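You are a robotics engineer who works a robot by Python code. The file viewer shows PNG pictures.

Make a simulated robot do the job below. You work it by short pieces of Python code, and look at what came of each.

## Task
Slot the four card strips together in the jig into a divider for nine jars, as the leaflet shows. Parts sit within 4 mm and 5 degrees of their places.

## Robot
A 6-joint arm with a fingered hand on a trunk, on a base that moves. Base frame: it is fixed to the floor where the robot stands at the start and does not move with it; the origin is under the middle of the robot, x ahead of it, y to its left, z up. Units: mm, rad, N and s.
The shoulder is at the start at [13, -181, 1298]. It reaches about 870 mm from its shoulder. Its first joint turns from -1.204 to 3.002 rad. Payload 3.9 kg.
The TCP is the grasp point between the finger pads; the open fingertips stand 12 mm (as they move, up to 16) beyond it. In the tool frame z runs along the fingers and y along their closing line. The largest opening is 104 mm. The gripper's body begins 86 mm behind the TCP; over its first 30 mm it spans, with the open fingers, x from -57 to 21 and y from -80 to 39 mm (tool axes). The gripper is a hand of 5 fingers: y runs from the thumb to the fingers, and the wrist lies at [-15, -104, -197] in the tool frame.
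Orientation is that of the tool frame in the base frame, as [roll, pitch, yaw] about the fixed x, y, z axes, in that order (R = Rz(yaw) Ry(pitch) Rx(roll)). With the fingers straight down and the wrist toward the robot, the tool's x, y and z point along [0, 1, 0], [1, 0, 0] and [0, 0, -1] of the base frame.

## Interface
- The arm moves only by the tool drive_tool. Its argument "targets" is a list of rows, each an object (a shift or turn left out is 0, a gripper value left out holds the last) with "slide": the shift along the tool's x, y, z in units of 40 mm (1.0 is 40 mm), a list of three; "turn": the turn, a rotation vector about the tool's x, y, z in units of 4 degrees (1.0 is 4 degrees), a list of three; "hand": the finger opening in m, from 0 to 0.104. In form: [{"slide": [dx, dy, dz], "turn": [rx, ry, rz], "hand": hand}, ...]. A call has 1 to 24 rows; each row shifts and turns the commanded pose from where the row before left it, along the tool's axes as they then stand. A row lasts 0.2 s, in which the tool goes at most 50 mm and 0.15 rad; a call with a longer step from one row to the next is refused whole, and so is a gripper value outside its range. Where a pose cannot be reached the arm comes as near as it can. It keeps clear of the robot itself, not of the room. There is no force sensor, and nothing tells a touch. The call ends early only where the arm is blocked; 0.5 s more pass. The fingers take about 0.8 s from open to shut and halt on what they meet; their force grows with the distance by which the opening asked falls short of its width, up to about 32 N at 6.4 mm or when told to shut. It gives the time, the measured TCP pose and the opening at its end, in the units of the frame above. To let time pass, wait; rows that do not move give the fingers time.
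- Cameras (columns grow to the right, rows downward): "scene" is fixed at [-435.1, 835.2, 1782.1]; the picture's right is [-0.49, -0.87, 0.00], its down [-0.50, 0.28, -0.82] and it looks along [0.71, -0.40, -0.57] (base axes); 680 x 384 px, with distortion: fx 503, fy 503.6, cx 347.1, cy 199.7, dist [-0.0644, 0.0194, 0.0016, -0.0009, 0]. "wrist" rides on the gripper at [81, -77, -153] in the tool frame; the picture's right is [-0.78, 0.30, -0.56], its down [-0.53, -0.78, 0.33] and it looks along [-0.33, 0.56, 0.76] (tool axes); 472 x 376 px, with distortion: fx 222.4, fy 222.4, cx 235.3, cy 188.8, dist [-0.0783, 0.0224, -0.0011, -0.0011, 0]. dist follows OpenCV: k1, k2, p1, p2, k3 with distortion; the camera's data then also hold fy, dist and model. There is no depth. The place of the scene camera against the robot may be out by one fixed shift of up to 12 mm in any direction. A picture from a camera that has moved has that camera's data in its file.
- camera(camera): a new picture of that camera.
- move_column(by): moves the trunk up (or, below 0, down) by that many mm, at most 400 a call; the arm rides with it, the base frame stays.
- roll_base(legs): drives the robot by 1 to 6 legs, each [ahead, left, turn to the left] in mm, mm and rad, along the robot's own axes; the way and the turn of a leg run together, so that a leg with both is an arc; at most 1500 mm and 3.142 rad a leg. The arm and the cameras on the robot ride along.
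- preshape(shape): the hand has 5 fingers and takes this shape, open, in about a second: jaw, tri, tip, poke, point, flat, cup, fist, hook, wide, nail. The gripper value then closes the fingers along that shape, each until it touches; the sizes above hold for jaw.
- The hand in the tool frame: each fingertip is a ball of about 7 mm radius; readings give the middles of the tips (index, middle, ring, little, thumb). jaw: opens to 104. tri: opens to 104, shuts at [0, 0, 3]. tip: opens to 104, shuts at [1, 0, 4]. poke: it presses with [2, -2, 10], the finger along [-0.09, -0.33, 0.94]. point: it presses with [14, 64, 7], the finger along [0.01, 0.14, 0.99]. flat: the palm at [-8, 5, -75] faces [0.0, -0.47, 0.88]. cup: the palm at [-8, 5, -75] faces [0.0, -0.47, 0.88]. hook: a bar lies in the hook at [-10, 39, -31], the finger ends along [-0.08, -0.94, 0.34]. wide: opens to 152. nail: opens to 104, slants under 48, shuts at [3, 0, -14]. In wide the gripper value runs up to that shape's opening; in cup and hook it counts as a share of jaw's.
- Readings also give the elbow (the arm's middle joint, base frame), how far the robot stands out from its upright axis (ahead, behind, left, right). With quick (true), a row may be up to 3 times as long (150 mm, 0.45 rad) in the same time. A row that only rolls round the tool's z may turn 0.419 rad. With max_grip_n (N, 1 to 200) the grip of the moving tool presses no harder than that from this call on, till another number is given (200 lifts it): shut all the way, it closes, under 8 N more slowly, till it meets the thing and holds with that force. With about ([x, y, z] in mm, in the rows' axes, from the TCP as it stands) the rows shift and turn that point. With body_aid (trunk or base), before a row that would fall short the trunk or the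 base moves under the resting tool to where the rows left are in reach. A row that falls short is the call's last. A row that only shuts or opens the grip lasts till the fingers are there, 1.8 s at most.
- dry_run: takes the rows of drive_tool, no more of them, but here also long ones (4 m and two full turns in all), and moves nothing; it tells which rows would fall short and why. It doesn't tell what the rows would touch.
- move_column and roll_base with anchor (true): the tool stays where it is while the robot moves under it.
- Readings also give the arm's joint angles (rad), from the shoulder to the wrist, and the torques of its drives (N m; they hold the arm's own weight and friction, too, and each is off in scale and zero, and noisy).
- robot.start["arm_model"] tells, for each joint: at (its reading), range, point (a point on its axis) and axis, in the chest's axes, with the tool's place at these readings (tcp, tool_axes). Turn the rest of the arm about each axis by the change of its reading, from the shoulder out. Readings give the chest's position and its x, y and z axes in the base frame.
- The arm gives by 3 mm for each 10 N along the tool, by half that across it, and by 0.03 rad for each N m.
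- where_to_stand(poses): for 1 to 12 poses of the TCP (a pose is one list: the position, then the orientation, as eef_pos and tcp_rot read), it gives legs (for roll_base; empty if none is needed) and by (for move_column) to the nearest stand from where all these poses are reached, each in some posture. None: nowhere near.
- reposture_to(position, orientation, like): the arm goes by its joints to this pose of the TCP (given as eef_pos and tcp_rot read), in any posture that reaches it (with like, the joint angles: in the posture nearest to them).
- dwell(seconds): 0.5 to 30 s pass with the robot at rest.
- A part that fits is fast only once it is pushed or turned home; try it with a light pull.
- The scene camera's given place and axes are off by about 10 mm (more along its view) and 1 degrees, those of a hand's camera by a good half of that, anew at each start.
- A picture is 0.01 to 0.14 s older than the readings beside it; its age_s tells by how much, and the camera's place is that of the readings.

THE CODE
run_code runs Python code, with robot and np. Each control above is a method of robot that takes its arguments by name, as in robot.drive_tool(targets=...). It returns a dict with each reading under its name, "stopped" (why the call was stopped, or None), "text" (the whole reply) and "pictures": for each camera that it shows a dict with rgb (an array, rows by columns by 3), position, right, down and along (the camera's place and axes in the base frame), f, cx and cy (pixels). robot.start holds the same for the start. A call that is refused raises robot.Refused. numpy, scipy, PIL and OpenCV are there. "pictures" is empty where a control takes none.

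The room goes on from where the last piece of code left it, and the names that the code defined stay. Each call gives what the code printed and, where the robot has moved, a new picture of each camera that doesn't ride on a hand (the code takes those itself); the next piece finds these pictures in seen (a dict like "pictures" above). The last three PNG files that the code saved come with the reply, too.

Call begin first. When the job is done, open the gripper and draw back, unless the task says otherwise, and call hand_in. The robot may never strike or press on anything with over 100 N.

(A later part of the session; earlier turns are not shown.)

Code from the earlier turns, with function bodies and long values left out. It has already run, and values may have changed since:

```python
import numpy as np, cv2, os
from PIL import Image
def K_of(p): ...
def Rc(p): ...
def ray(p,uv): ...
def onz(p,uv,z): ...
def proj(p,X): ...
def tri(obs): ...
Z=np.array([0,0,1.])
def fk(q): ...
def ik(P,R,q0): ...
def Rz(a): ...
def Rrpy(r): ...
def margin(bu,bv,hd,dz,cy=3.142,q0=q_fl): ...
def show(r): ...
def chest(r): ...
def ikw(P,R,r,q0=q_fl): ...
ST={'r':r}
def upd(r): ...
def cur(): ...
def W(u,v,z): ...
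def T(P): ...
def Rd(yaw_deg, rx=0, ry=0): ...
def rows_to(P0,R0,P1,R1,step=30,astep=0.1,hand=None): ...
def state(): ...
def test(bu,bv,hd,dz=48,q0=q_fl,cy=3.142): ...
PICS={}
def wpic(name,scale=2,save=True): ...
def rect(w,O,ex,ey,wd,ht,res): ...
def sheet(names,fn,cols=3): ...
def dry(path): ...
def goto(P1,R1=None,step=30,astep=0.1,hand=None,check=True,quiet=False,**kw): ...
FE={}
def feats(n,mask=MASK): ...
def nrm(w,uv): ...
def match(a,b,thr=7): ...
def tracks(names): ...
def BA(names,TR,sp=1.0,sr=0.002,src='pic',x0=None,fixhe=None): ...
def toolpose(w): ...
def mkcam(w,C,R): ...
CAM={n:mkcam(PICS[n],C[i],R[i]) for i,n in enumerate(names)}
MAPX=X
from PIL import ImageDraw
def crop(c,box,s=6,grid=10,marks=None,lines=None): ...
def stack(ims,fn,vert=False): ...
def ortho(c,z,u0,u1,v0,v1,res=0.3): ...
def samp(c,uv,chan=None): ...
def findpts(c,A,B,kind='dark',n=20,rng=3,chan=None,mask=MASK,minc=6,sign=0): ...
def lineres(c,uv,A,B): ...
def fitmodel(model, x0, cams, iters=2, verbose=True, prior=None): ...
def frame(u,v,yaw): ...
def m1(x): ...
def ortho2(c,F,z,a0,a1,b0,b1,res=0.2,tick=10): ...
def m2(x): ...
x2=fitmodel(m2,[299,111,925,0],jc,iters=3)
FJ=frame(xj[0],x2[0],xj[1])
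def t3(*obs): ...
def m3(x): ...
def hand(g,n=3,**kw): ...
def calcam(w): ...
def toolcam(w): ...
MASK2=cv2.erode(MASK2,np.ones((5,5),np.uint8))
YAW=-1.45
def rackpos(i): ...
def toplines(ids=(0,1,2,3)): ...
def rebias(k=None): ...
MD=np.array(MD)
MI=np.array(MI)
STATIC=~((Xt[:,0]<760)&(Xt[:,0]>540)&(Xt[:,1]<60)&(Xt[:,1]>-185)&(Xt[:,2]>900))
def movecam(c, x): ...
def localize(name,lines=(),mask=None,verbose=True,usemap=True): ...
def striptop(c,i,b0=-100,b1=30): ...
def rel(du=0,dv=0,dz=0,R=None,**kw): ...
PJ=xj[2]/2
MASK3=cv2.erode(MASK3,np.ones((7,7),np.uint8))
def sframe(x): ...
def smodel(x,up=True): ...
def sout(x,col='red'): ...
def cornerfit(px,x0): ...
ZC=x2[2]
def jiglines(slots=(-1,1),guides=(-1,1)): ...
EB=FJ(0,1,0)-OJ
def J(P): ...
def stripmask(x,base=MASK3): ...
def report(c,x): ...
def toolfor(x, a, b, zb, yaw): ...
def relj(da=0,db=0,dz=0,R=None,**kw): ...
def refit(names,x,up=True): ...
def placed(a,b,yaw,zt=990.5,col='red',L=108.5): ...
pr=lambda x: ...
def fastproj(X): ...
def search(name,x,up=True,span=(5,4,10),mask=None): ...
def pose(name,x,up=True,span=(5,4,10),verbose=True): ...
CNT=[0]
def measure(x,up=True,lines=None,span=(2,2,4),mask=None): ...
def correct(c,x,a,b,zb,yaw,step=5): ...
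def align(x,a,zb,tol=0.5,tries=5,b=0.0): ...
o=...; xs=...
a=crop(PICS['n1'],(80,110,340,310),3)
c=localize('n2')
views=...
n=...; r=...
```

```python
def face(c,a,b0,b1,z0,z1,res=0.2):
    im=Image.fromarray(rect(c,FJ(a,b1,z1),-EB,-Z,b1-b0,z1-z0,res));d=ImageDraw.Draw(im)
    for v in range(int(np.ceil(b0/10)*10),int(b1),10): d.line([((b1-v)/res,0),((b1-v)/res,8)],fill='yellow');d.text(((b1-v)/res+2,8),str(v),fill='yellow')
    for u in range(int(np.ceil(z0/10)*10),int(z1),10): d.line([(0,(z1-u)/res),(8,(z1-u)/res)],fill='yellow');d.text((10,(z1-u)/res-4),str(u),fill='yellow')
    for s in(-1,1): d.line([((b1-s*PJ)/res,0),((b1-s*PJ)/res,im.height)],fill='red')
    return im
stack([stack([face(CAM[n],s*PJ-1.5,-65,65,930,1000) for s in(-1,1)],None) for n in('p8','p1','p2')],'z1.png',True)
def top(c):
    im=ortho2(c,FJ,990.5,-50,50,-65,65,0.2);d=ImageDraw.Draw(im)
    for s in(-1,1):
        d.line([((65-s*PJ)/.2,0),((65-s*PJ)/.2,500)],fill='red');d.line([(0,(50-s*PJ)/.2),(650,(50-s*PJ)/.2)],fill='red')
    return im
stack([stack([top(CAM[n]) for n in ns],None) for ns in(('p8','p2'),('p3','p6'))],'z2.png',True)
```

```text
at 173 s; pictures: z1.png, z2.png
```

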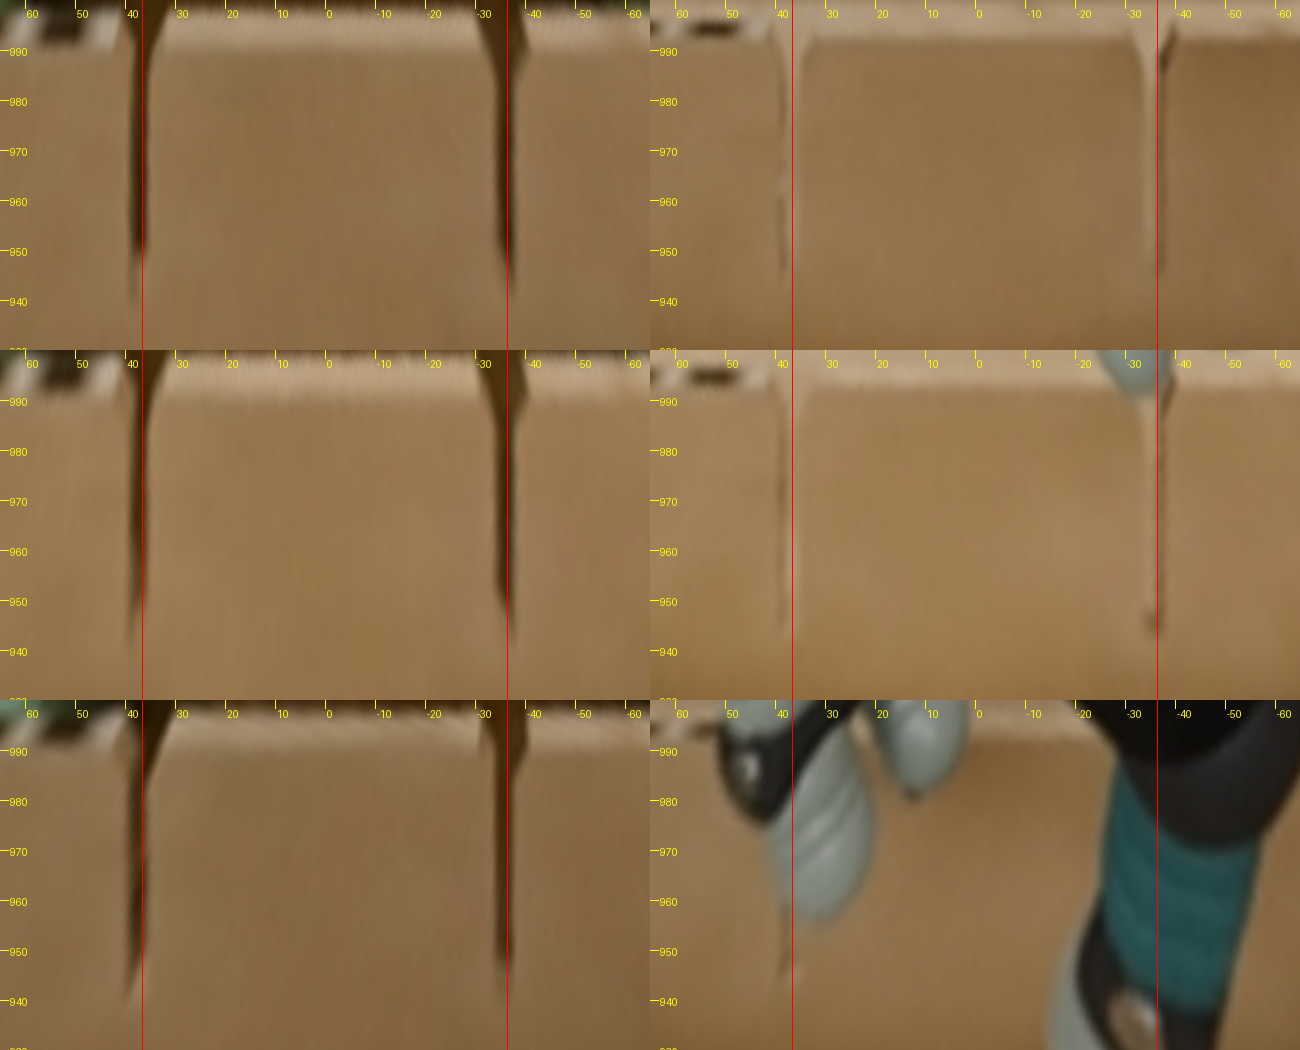

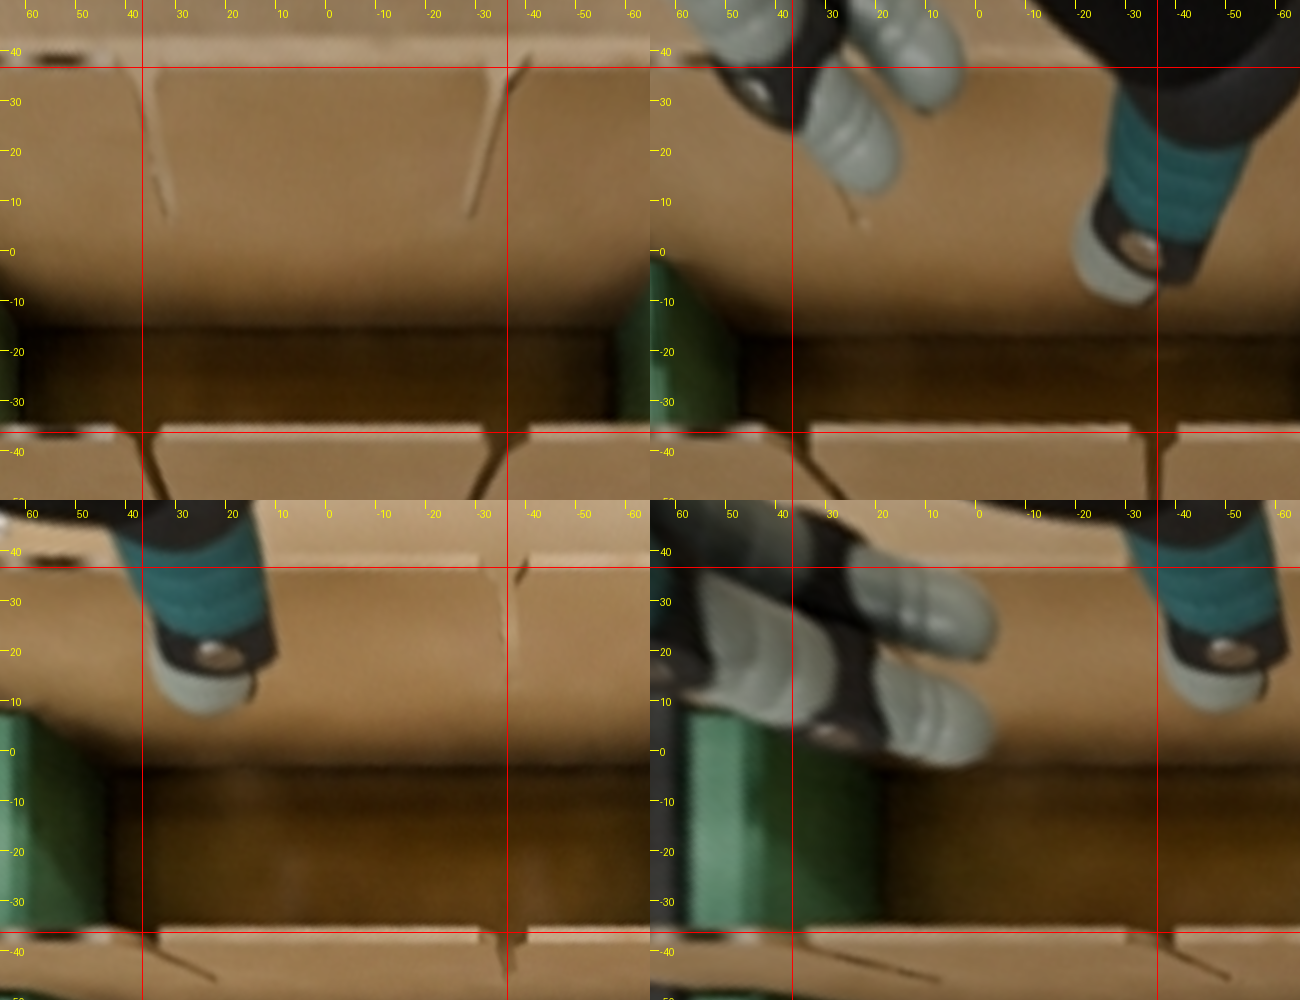

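```python
u,v=rackpos(2)
goto(W(660,100,1050),Rd(YAW));goto(W(u-1.6,v,1040));goto(W(u-1.6,v,1005),step=12)
wpic('q1',save=False);c=localize('q1')
crop(c,(40,110,330,376),5,10,lines=toplines((0,2))).save('z1.png')
```

```text
uvz [ 659.8  100.4 1052.5] yaw -1.48 tilt(u,v) [-0.21  0.01] gap 28.6 q [ 0.52  0.44  1.62  0.3  -1.51  0.22] stop None err [-0.2  0.4  2.5] [ 0.01  0.21 -0.03]
uvz [ 679.9  -60.8 1042.8] yaw -1.48 tilt(u,v) [-0.09  0.  ] gap 28.6 q [ 0.59  0.75  1.25  0.64 -1.27  0.01] stop None err [-1.   1.3  2.8] [ 0.    0.09 -0.03]
uvz [ 680.6  -62.8 1006.2] yaw -1.48 tilt(u,v) [-0.09 -0.11] gap 28.6 q [ 0.57  0.72  1.18  0.63 -1.19 -0.02] stop None err [-0.3 -0.7  1.2] [-0.11  0.09 -0.03]
q1 map pts 53 line pts 0 corr [-0.05  0.09  0.77  0.04 -0.07 -0.05] TCP [ 680.89  -62.41 1006.71] rot err [-0.    0.03 -0.14] res 0.1992230081775707
at 177 s; pictures: scene, z1.png
```

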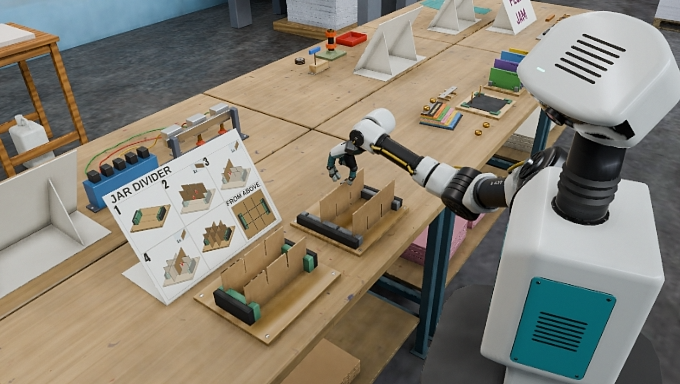

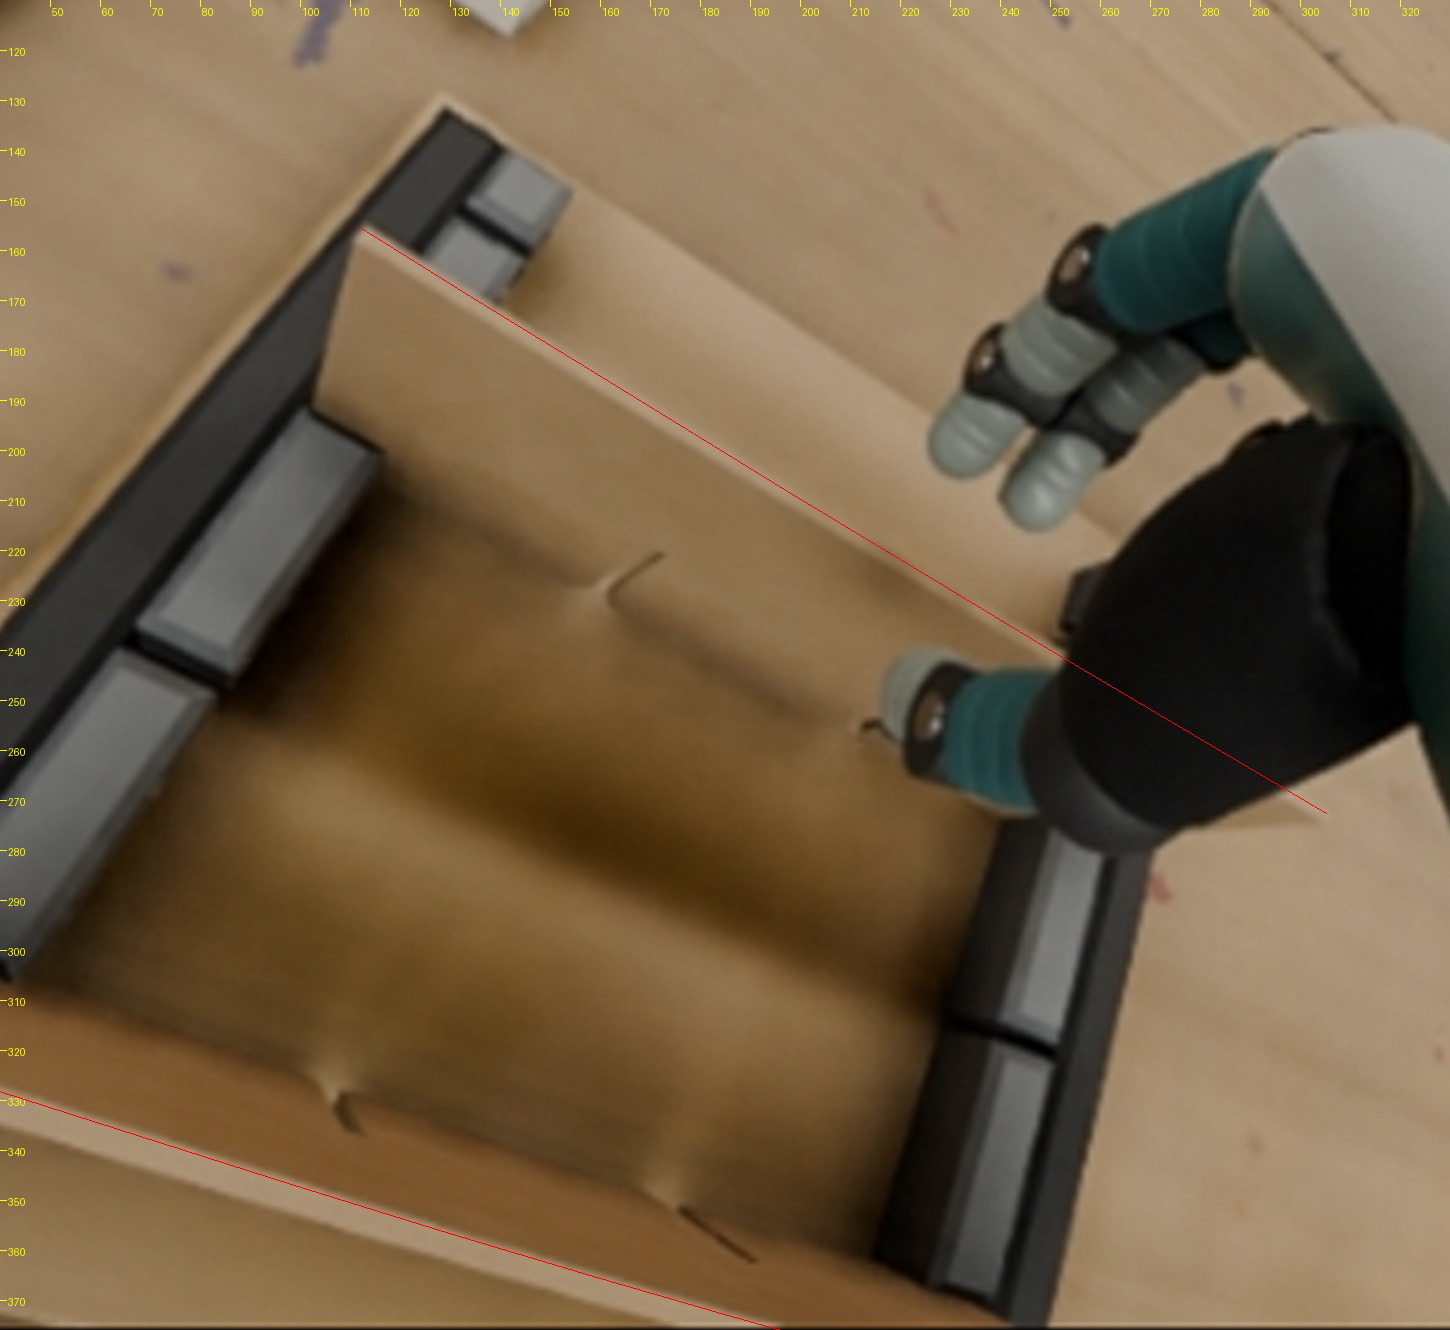

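```python
rel(0.6,0,-31,step=8)
hand(12,2);r=hand(0,6,max_grip_n=6)
upd(robot.dwell(seconds=1.0))
wpic('q2',save=False);c=localize('q2',mask=MASK3)
rel(0,0,20,step=5);wpic('q3',save=False);print(ST['r']['fingertips'])
stack([crop(PICS[n],(80,110,340,310),3) for n in('q2','q3')],'z1.png')
```

```text
uvz [682.1 -63.2 975. ] yaw -1.59 tilt(u,v) [-0.21  0.01] gap 28.6 q [ 0.56  0.69  1.11  0.61 -1.11 -0.06] stop None err [ 0.7 -1.1  1. ] [ 0.01  0.21 -0.14]
gap 13.6 [[8.6, 12.2, 4.1], [-9.3, 13.0, 3.2], [-24.5, -7.4, -56.1], [-36.1, -7.9, -63.3], [-0.6, -12.1, 2.4]] None
gap 0.4 [[9.4, 5.6, 4.5], [-8.5, 6.7, 3.7], [-23.5, -6.9, -62.9], [-36.1, -7.3, -67.9], [-0.6, -7.9, 3.1]] None
q2 map pts 43 line pts 0 corr [-0.17  0.02  0.14  0.07 -0.04 -0.07] TCP [681.52 -62.23 974.94] rot err [ 0.03  0.01 -0.16] res 0.2184448079131804
uvz [682.2 -61.9 994.1] yaw -1.48 tilt(u,v) [-0.09 -0.11] gap 0.5 q [ 0.56  0.71  1.15  0.62 -1.15 -0.04] stop None err [0.7 0.2 0.1] [-0.11  0.09 -0.03]
[[9.4, 5.6, 4.5], [-8.5, 6.7, 3.7], [-25.3, -4.5, -66.0], [-37.1, -5.6, -70.8], [-0.6, -7.9, 3.1]]
at 184 s; pictures: scene, z1.png
```

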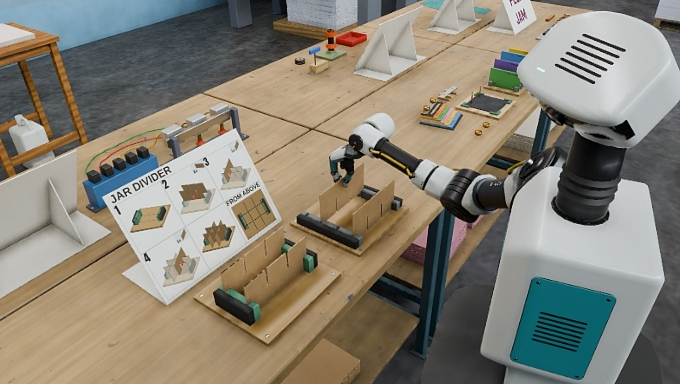

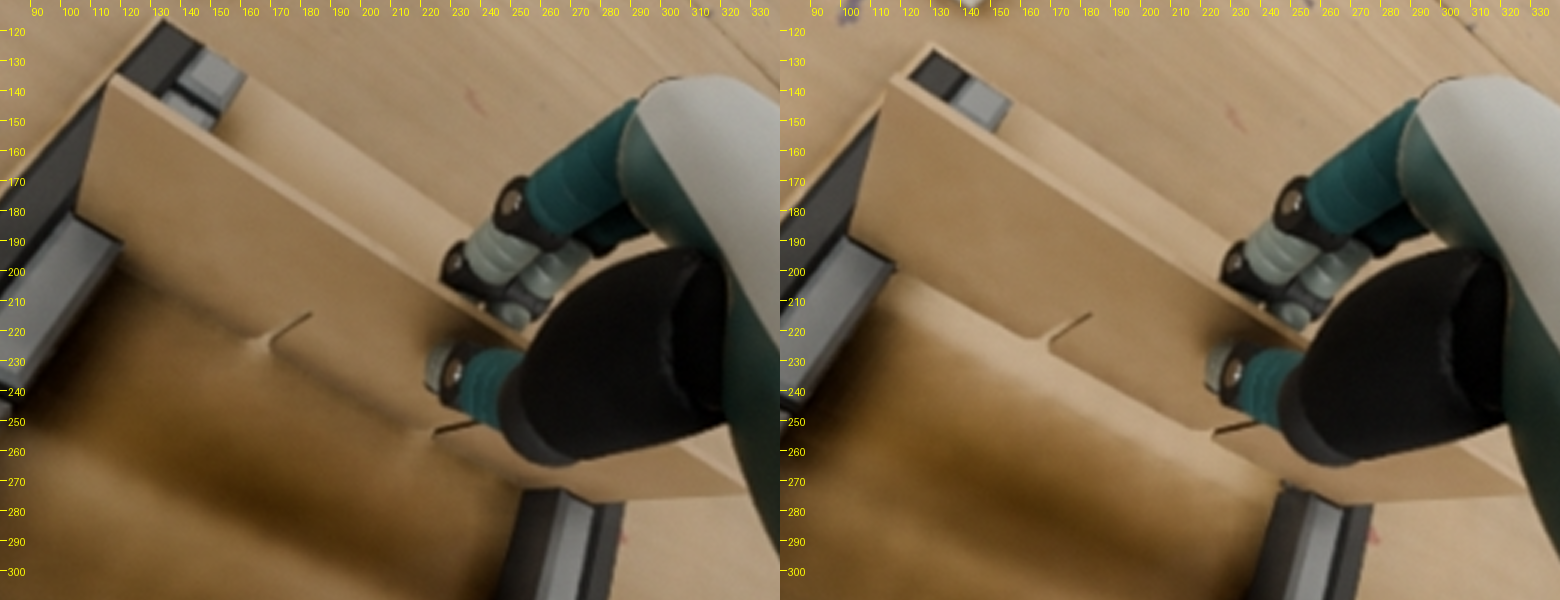

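```python
rel(0,0,30,step=8);rel(0,0,73,step=15);wpic('q4',save=False)
print(dry([(W(680,180,1097),Rd(YAW)),(FJ(5,0,1097),Rd(45)),(FJ(0.7,37,1097),Rd(88.6))]))
goto(W(680,180,1097),step=20);wpic('q5',save=False)
goto(FJ(5,0,1097),Rd(45),step=20,astep=0.08);wpic('q6',save=False)
goto(FJ(0.7,37,1097),Rd(88.6),step=20,astep=0.08);wpic('q7',save=False)
xb=np.array([0.5,0.3,-15.3,1,0,0,216.93,100.3])
for n in('q4','q5','q6','q7'): xs=pose(n,xb,False,span=(4,3,5))
crop(toolcam(PICS['q7']),(70,100,350,330),5,lines=sout(xs)).save('z2.png')
```

```text
uvz [ 682.3  -61.4 1024. ] yaw -1.48 tilt(u,v) [-0.09 -0.11] gap 0.4 q [ 0.58  0.73  1.21  0.62 -1.23 -0.01] stop None err [0.9 0.7 0. ] [-0.11  0.09 -0.03]
uvz [ 680.6  -63.4 1097.9] yaw -1.48 tilt(u,v) [-0.09 -0.11] gap 0.4 q [ 0.68  0.78  1.29  0.64 -1.39  0.02] stop None err [-0.9 -1.3  0.9] [-0.11  0.09 -0.03]
None
uvz [ 679.9  179.1 1099.8] yaw -1.59 tilt(u,v) [-0.09 -0.11] gap 0.0 q [ 0.7   0.21  1.57  0.07 -1.64  0.18] stop None err [-0.1 -0.9  2.8] [-0.11  0.09 -0.14]
uvz [ 667.3  297.1 1096.7] yaw 44.82 tilt(u,v) [ 0.31 -0.02] gap 0.0 q [ 0.78  0.11  1.51  0.44 -1.71 -0.43] stop None err [ 0.1 -1.2 -0.3] [-0.02 -0.31 -0.18]
uvz [ 663.4  334.  1096.4] yaw 88.37 tilt(u,v) [-0.11  0.04] gap 0.0 q [ 1.02  0.1   1.09  0.73 -1.89 -1.09] stop None err [-0.4 -1.4 -0.6] [ 0.04  0.11 -0.23]
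q4 [ -0.29   0.36 -16.08   2.45   0.17  -0.21] pinch [-0.2 -0.5  2.9] score 2.41 n 153
q5 [ -0.63   0.16 -15.71   1.95   0.41  -0.81] pinch [-0.5 -0.5  3.3] score 2.34 n 138
q6 [ -0.45   0.43 -15.69   2.26   0.4   -0.66] pinch [-0.3 -0.3  3.3] score 2.35 n 146
q7 [ -0.44   0.59 -15.33   2.29   0.39  -0.6 ] pinch [-0.3 -0.2  3.7] score 2.65 n 150
at 195 s; pictures: scene, z2.png
```

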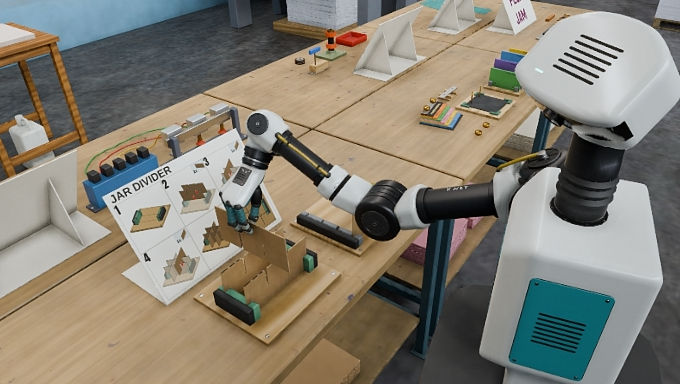

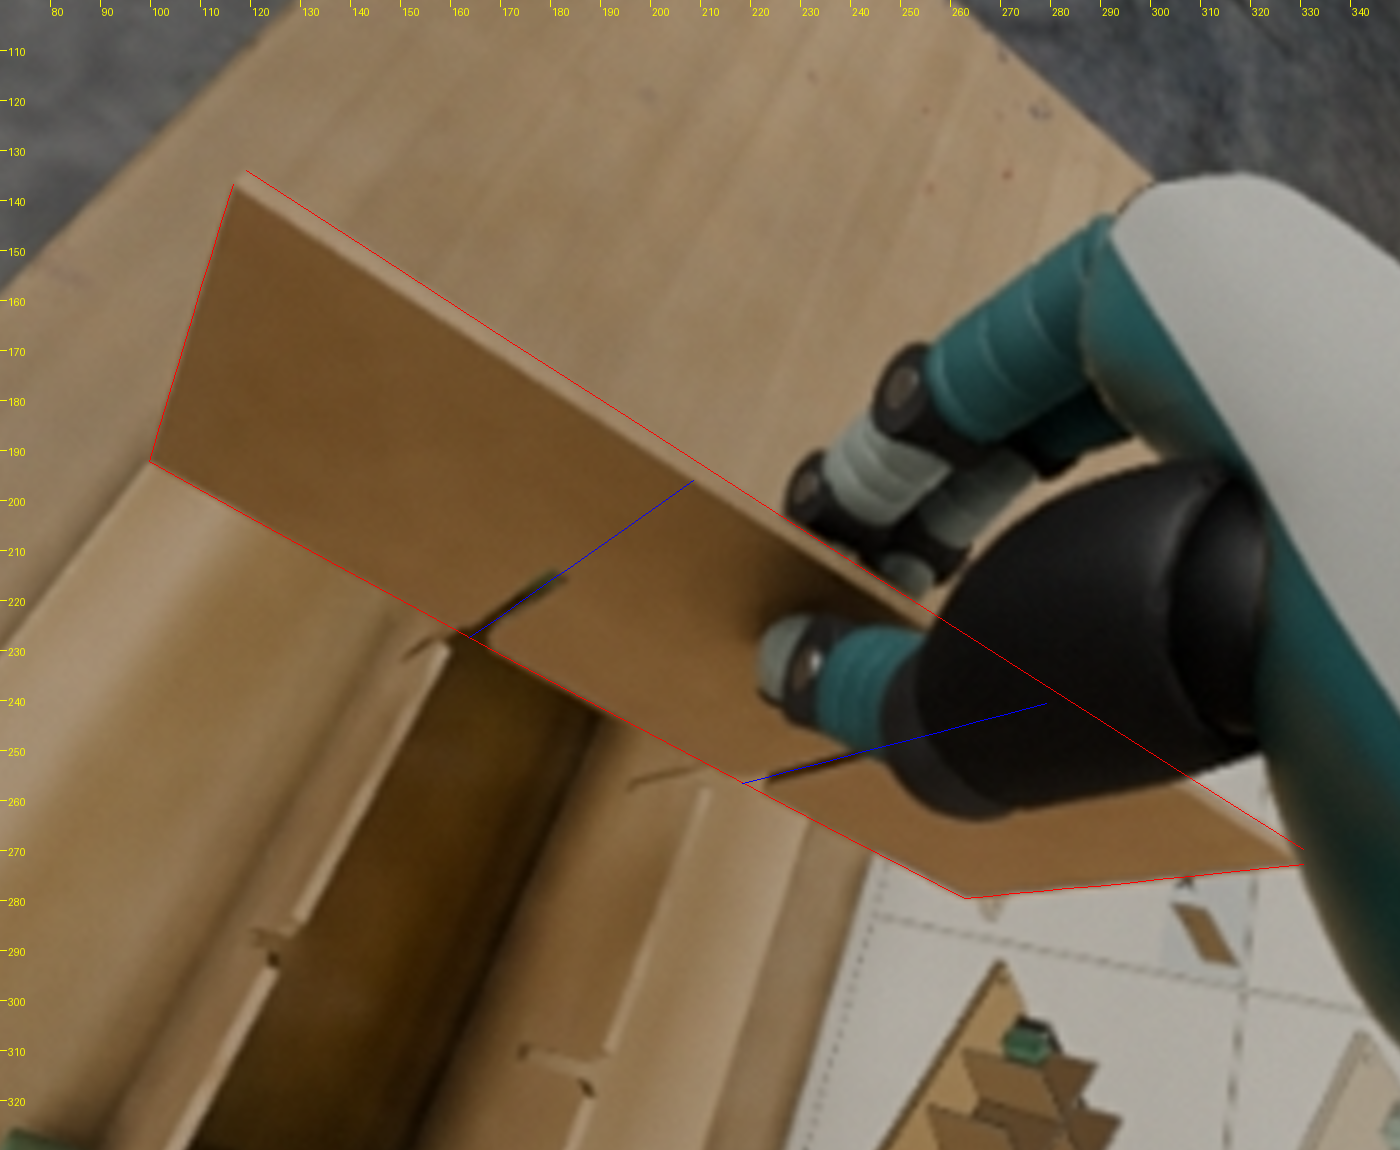

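```python
def extend(names):
    global MD,MI,MAPX,STATIC
    keep={n:PICS[n] for n in names}
    for n in names: PICS[n]=CAM[n]
    try: TRn=tracks(names)
    finally:
        for n in names: PICS[n]=keep[n]
    add=0
    for X_,obs in TRn:
        e=max(np.linalg.norm(proj(CAM[n],X_)[0]-uv) for n,uv in obs)
        dirs=np.array([ray(CAM[n],uv)[1] for n,uv in obs]);ang=np.degrees(np.arccos((dirs@dirs.T).min().clip(-1,1)))
        if e<0.7 and ang>8 and np.linalg.norm(MAPX-X_,axis=1).min()>1.0:
            k=len(MAPX);MAPX=np.vstack([MAPX,X_]);STATIC=np.r_[STATIC,True];add+=1
            for n,uv in obs:
                j=np.argmin(np.abs(FE[n][0]-uv).sum(1));MD=np.vstack([MD,FE[n][1][j]]);MI=np.r_[MI,k]
    print('added',add)
extend(['p1','p2','p3','p4','p5','p6','p7','p8','b4','b5','d6','d5'])
def mlow(x): return [(FJ(x[0],-100,990.5),FJ(x[0],-45,990.5),dict(kind='light',n=15,rng=2,minc=2,mask=MASK2)),(FJ(x[0],-28,990.5),FJ(x[0],28,990.5),dict(kind='light',n=15,rng=2,minc=2,mask=MASK2))]
for n in('p3','p4','p5','p6'): fitmodel(mlow,[-36.3],[CAM[n]])
def crosslines():
    L=[(FJ(-30,-x2[1],ZC),FJ(30,-x2[1],ZC),dict(kind='edge',chan=(-1,1,0),rng=2,minc=2,n=15))]
    return L
def reportx(c,x):
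    S=sframe(x);L,H=x[6]/2,x[7];f=lambda p_:J(c['TP']+c['TR']@p_)
    o={k:f(p_) for k,p_ in dict(SN=S(PJ,0,H),SF=S(-PJ,0,H),TN=S(PJ,0,0),TF=S(-PJ,0,0)).items()}
    print({k:v.round(1).tolist() for k,v in o.items()});return o
def measurex(x,span=(2,2,3)):
    CNT[0]+=1;n='m%d'%CNT[0];wpic(n,save=False);x=pose(n,x,False,span)
    c=localize(n,crosslines(),stripmask(x));o=reportx(c,x);return n,x,c,o
n,xs,c,o=measurex(xs)
correct(c,xs,0.6,37.2,998,90)
n,xs,c,o=measurex(xs)
crop(c,(110,190,270,330),9,marks=[FJ(-36.3,37.5,990.5),FJ(38,37,990.5),FJ(-36.3,-35.8,990.5),FJ(38,-35.9,990.5)]).save('z2.png')
```

```text
added 110
x [-36.03] n 26 med 0.19 sd [0.06]
x [-36.14] n 30 med 0.11 sd [0.06]
x [-36.32] n 30 med 0.1 sd [0.06]
x [-36.28] n 30 med 0.11 sd [0.06]
m16 [ -0.41   0.61 -15.33   2.3    0.37  -0.59] pinch [-0.3 -0.2  3.7] score 2.67 n 151
m16 map pts 65 line pts 11 corr [-0.02  0.17  0.26 -0.04 -0.    0.04] TCP [ 663.58  334.32 1096.38] rot err [ 0.01  0.08 -0.18] res 0.1602934339258484
{'SN': [-36.4, 32.3, 1011.8], 'SF': [36.7, 32.8, 1011.2], 'TN': [-35.6, 36.3, 1112.0], 'TF': [37.4, 36.8, 1111.4]}
uvz [ 663.1  335.2 1084.2] yaw 88.39 tilt(u,v) [0.58 2.2 ] gap 0.0 q [ 0.98  0.11  1.1   0.77 -1.85 -1.11] stop None err [-0.6 -1.4  0.6] [-0.08 -0.07  0.22]
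m17 [ -0.4    0.62 -15.33   2.35   0.33  -0.58] pinch [-0.3 -0.2  3.6] score 2.66 n 155
m17 map pts 73 line pts 0 corr [ 0.06  0.88  0.17  0.03 -0.05  0.02] TCP [ 664.08  336.19 1084.11] rot err [-0.11 -0.09  0.26] res 0.1336937230779618
{'SN': [-34.9, 37.3, 999.0], 'SF': [38.1, 37.8, 999.3], 'TN': [-35.3, 37.6, 1099.3], 'TF': [37.7, 38.1, 1099.6]}
at 196 s; pictures: scene, z2.png
```

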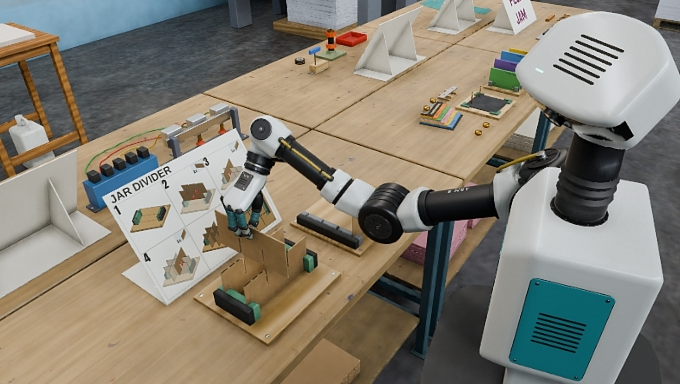

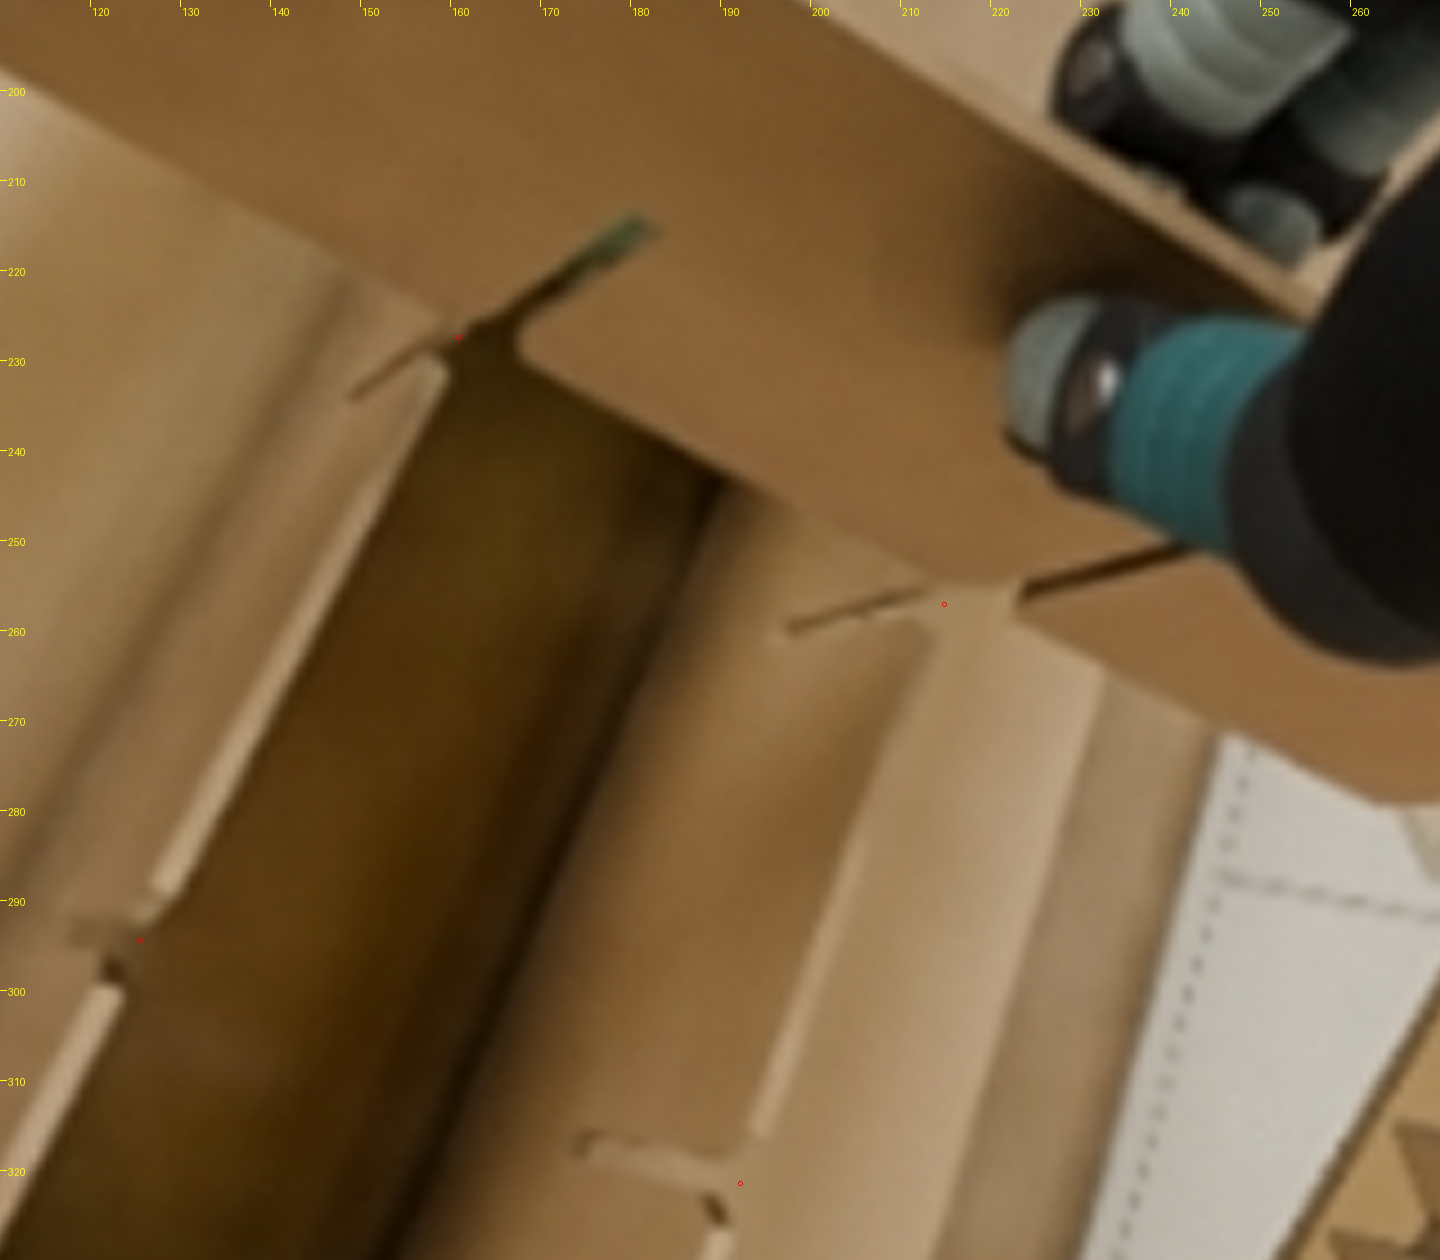

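```python
relj(-1.1,-0.3,-3,step=3);n,xs,c,o=measurex(xs)
ea=(o['SN'][0]+o['SF'][0])/2-0.5;eb=[o['SN'][1]-37.5,o['SF'][1]-37.0]
print(ea,eb)
if abs(ea)<0.7 and max(np.abs(eb))<1.0:
    relj(0,0,-14,step=2);n,xs,c,o=measurex(xs)
crop(c,(90,120,340,330),6).save('z2.png')
```

```text
uvz [ 662.6  336.5 1079.7] yaw 88.39 tilt(u,v) [0.64 2.19] gap 0.0 q [ 0.97  0.11  1.11  0.77 -1.85 -1.11] stop None err [ 0.1  0.2 -0.9] [-0.08 -0.13  0.22]
m18 [ -0.39   0.61 -15.36   2.34   0.33  -0.58] pinch [-0.3 -0.2  3.6] score 2.65 n 149
m18 map pts 62 line pts 0 corr [-0.13  0.04  0.75 -0.06 -0.02  0.03] TCP [ 662.64  335.66 1081.34] rot err [-0.15 -0.12  0.22] res 0.2087671456952538
{'SN': [-36.3, 36.7, 996.3], 'SF': [36.7, 37.2, 996.6], 'TN': [-36.8, 37.0, 1096.6], 'TF': [36.3, 37.5, 1096.9]}
-0.3084310681464508 [np.float64(-0.8044793605838194), np.float64(0.1823291998710772)]
uvz [ 661.9  335.1 1066. ] yaw 88.39 tilt(u,v) [0.64 2.19] gap 0.0 q [ 0.96  0.11  1.1   0.76 -1.83 -1.13] stop None err [-0.6 -1.3 -0.6] [-0.08 -0.13  0.22]
m19 [ -0.37   0.66 -15.23   2.37   0.33  -0.57] pinch [-0.3 -0.1  3.7] score 2.69 n 153
m19 map pts 58 line pts 0 corr [-0.43  0.36  0.39  0.02  0.01 -0.02] TCP [ 662.38  335.51 1066.59] rot err [-0.07 -0.13  0.17] res 0.147154029312164
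{'SN': [-36.6, 36.7, 981.4], 'SF': [36.4, 37.1, 981.7], 'TN': [-37.0, 37.0, 1081.7], 'TF': [36.0, 37.4, 1082.0]}
at 198 s; pictures: scene, z2.png
```

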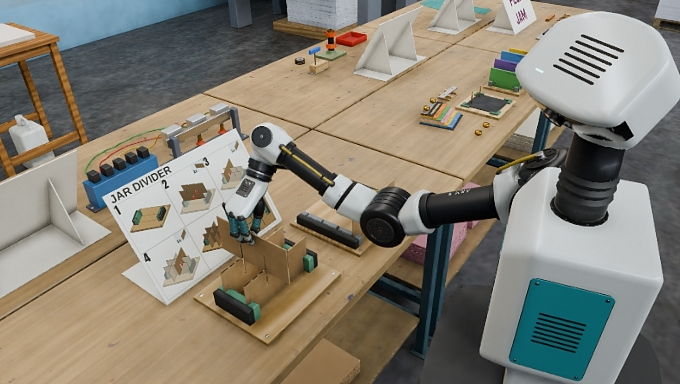

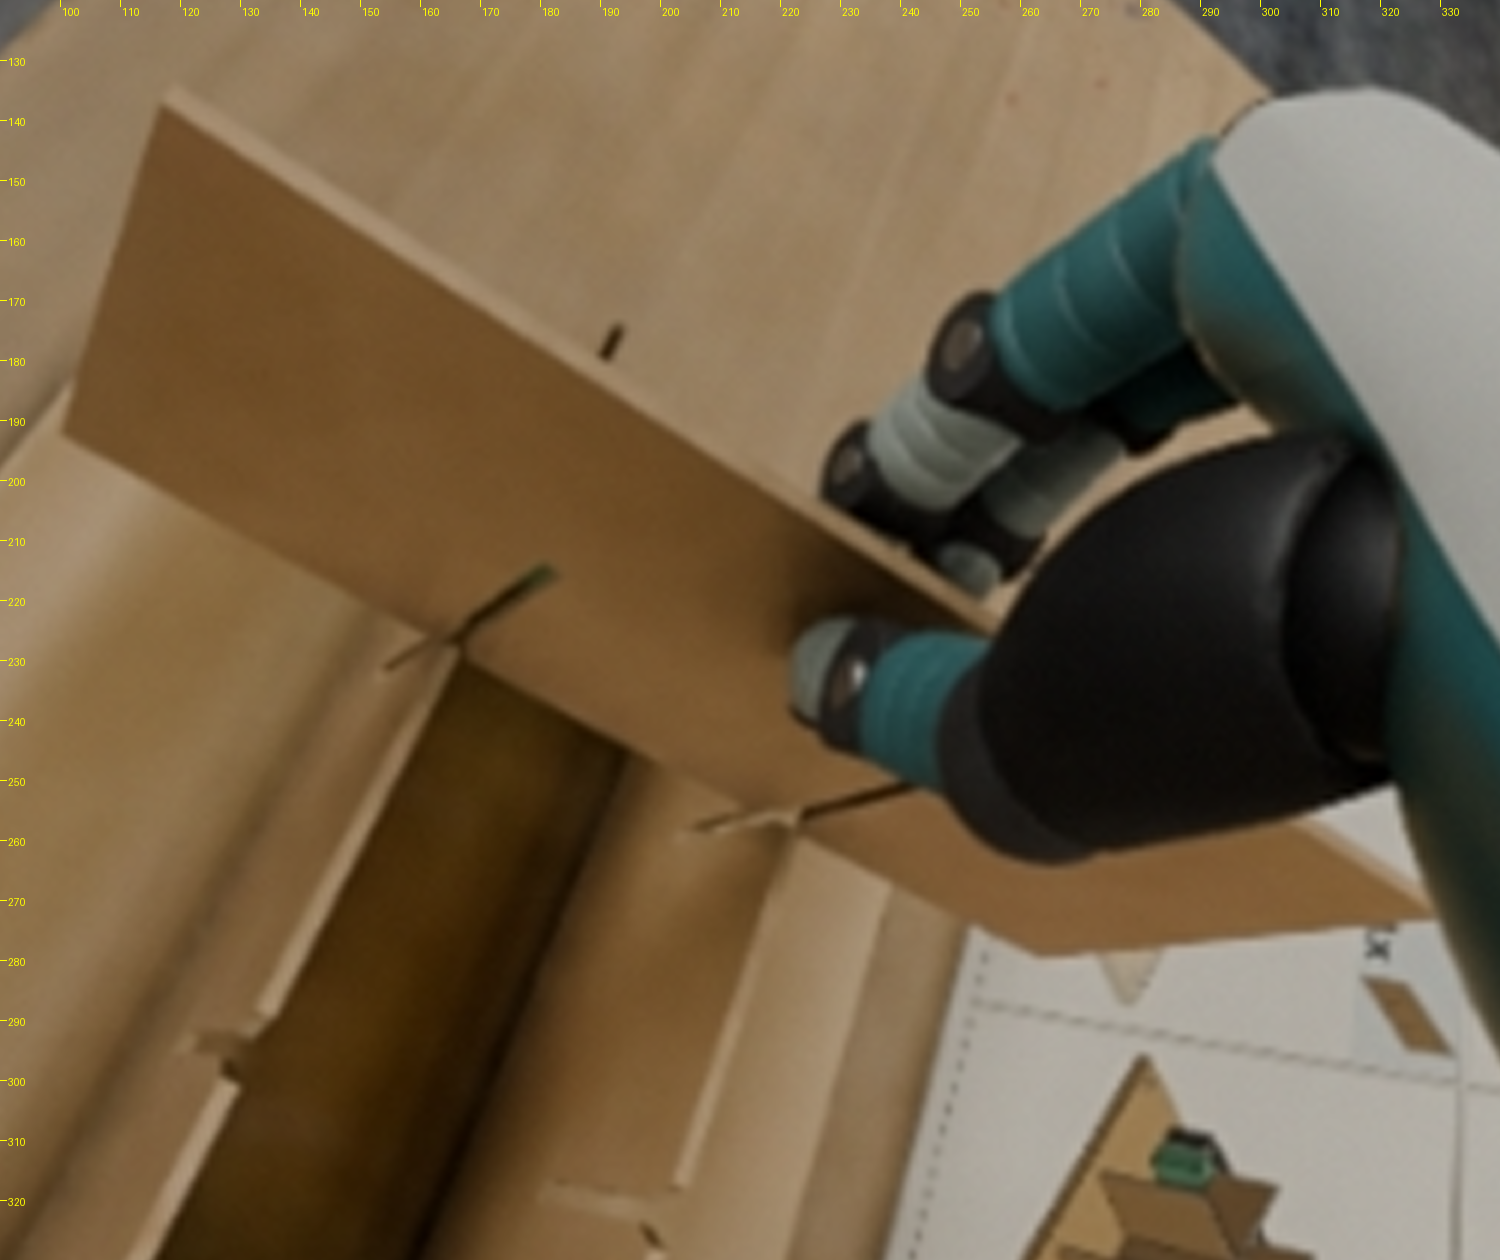

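```python
relj(0.4,0.3,-14,step=3);n,xs,c,o=measurex(xs)
if abs(o['SN'][2]-o['SF'][2])<1.5 and o['SN'][2]<970:
    relj(0,0,-18,step=3);n,xs,c,o=measurex(xs)
crop(c,(90,120,340,330),6).save('z2.png')
```

```text
uvz [ 662.8  334.6 1051. ] yaw 88.39 tilt(u,v) [0.58 2.2 ] gap 0.0 q [ 0.95  0.11  1.07  0.76 -1.8  -1.15] stop None err [-0.2 -2.1 -1.6] [-0.08 -0.07  0.22]
m20 [ -0.18   0.65 -15.43   2.39   0.3   -0.2 ] pinch [-0.1 -0.1  3.6] score 2.68 n 149
m20 map pts 67 line pts 0 corr [-0.5   0.26  1.04  0.03 -0.11  0.03] TCP [ 663.06  334.73 1052.52] rot err [-0.06 -0.18  0.19] res 0.24028253821177026
{'SN': [-36.0, 36.1, 967.5], 'SF': [37.1, 36.1, 967.9], 'TN': [-36.5, 36.4, 1067.8], 'TF': [36.5, 36.4, 1068.2]}
uvz [ 663.7  335.3 1035.5] yaw 88.39 tilt(u,v) [0.64 2.19] gap 0.0 q [ 0.94  0.11  1.03  0.75 -1.76 -1.19] stop None err [ 0.8 -1.3  0.9] [-0.08 -0.13  0.22]
m21 [ -0.09   0.69 -15.52   2.43   0.28  -0.01] pinch [ 0.  -0.1  3.5] score 2.65 n 150
m21 map pts 53 line pts 0 corr [ 0.32  0.13 -1.   -0.03  0.03 -0.  ] TCP [ 664.29  335.52 1034.82] rot err [-0.15 -0.12  0.17] res 0.17620178728815777
{'SN': [-34.9, 36.9, 949.9], 'SF': [38.1, 36.6, 950.2], 'TN': [-35.4, 37.4, 1050.2], 'TF': [37.6, 37.1, 1050.5]}
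at 202 s; pictures: scene, z2.png
```

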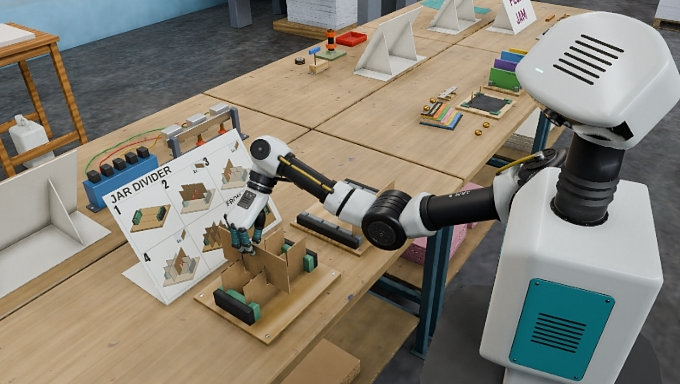

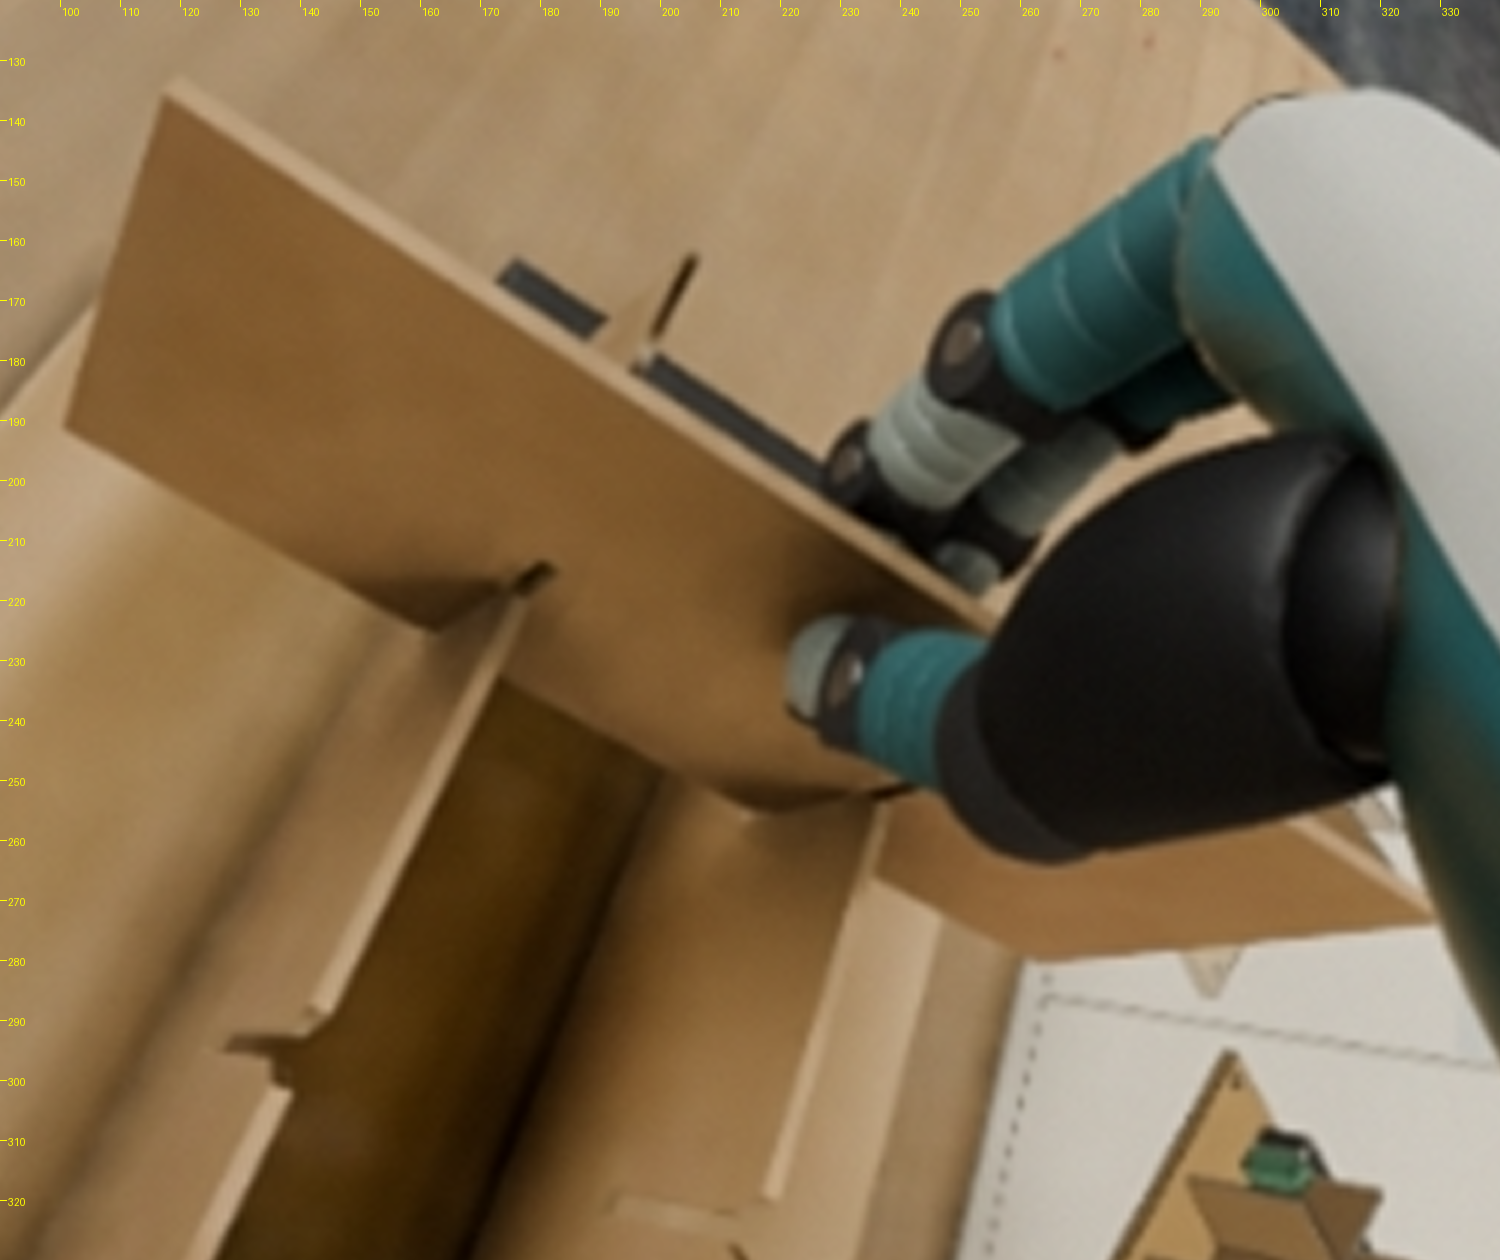

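```python
relj(-1.2,0.2,-4,step=2);n,xs,c,o=measurex(xs)
relj(0,0,-16,step=2);n,xs,c,o=measurex(xs);print(ST['r']['joint torques'])
crop(c,(90,120,340,330),6).save('z2.png')
```

```text
uvz [ 662.   335.8 1032.2] yaw 88.39 tilt(u,v) [0.64 2.19] gap 0.0 q [ 0.93  0.1   1.04  0.75 -1.76 -1.19] stop None err [ 0.3 -1.1  1.6] [-0.08 -0.13  0.22]
m22 [ -0.1    0.65 -15.59   2.43   0.26  -0.01] pinch [-0.  -0.2  3.4] score 2.63 n 147
m22 map pts 49 line pts 0 corr [-0.32  0.28 -0.24  0.04  0.03 -0.05] TCP [ 662.42  336.09 1031.92] rot err [-0.09 -0.11  0.2 ] res 0.19364477106123987
{'SN': [-36.8, 37.5, 947.0], 'SF': [36.3, 37.2, 947.4], 'TN': [-37.3, 37.9, 1047.3], 'TF': [35.8, 37.6, 1047.7]}
uvz [ 662.2  336.  1014.9] yaw 88.39 tilt(u,v) [0.58 2.2 ] gap 0.0 q [ 0.92  0.1   1.01  0.74 -1.73 -1.22] stop None err [ 0.5 -0.9  0.3] [-0.08 -0.07  0.22]
m23 [ -0.03   0.65 -15.43   2.25   0.24  -0.06] pinch [ 0.1 -0.1  3.6] score 2.53 n 136
m23 map pts 52 line pts 0 corr [ 0.08  0.36  0.1  -0.02 -0.07 -0.05] TCP [ 662.19  336.08 1015.19] rot err [-0.15 -0.11  0.15] res 0.19892911668804666
{'SN': [-37.0, 37.7, 930.1], 'SF': [36.0, 37.4, 930.5], 'TN': [-37.6, 37.9, 1030.4], 'TF': [35.4, 37.6, 1030.8]}
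[25.31, 2.06, -0.02, 7.15, 0.22, 0.26, 0.06]
at 204 s; pictures: scene, z2.png
```

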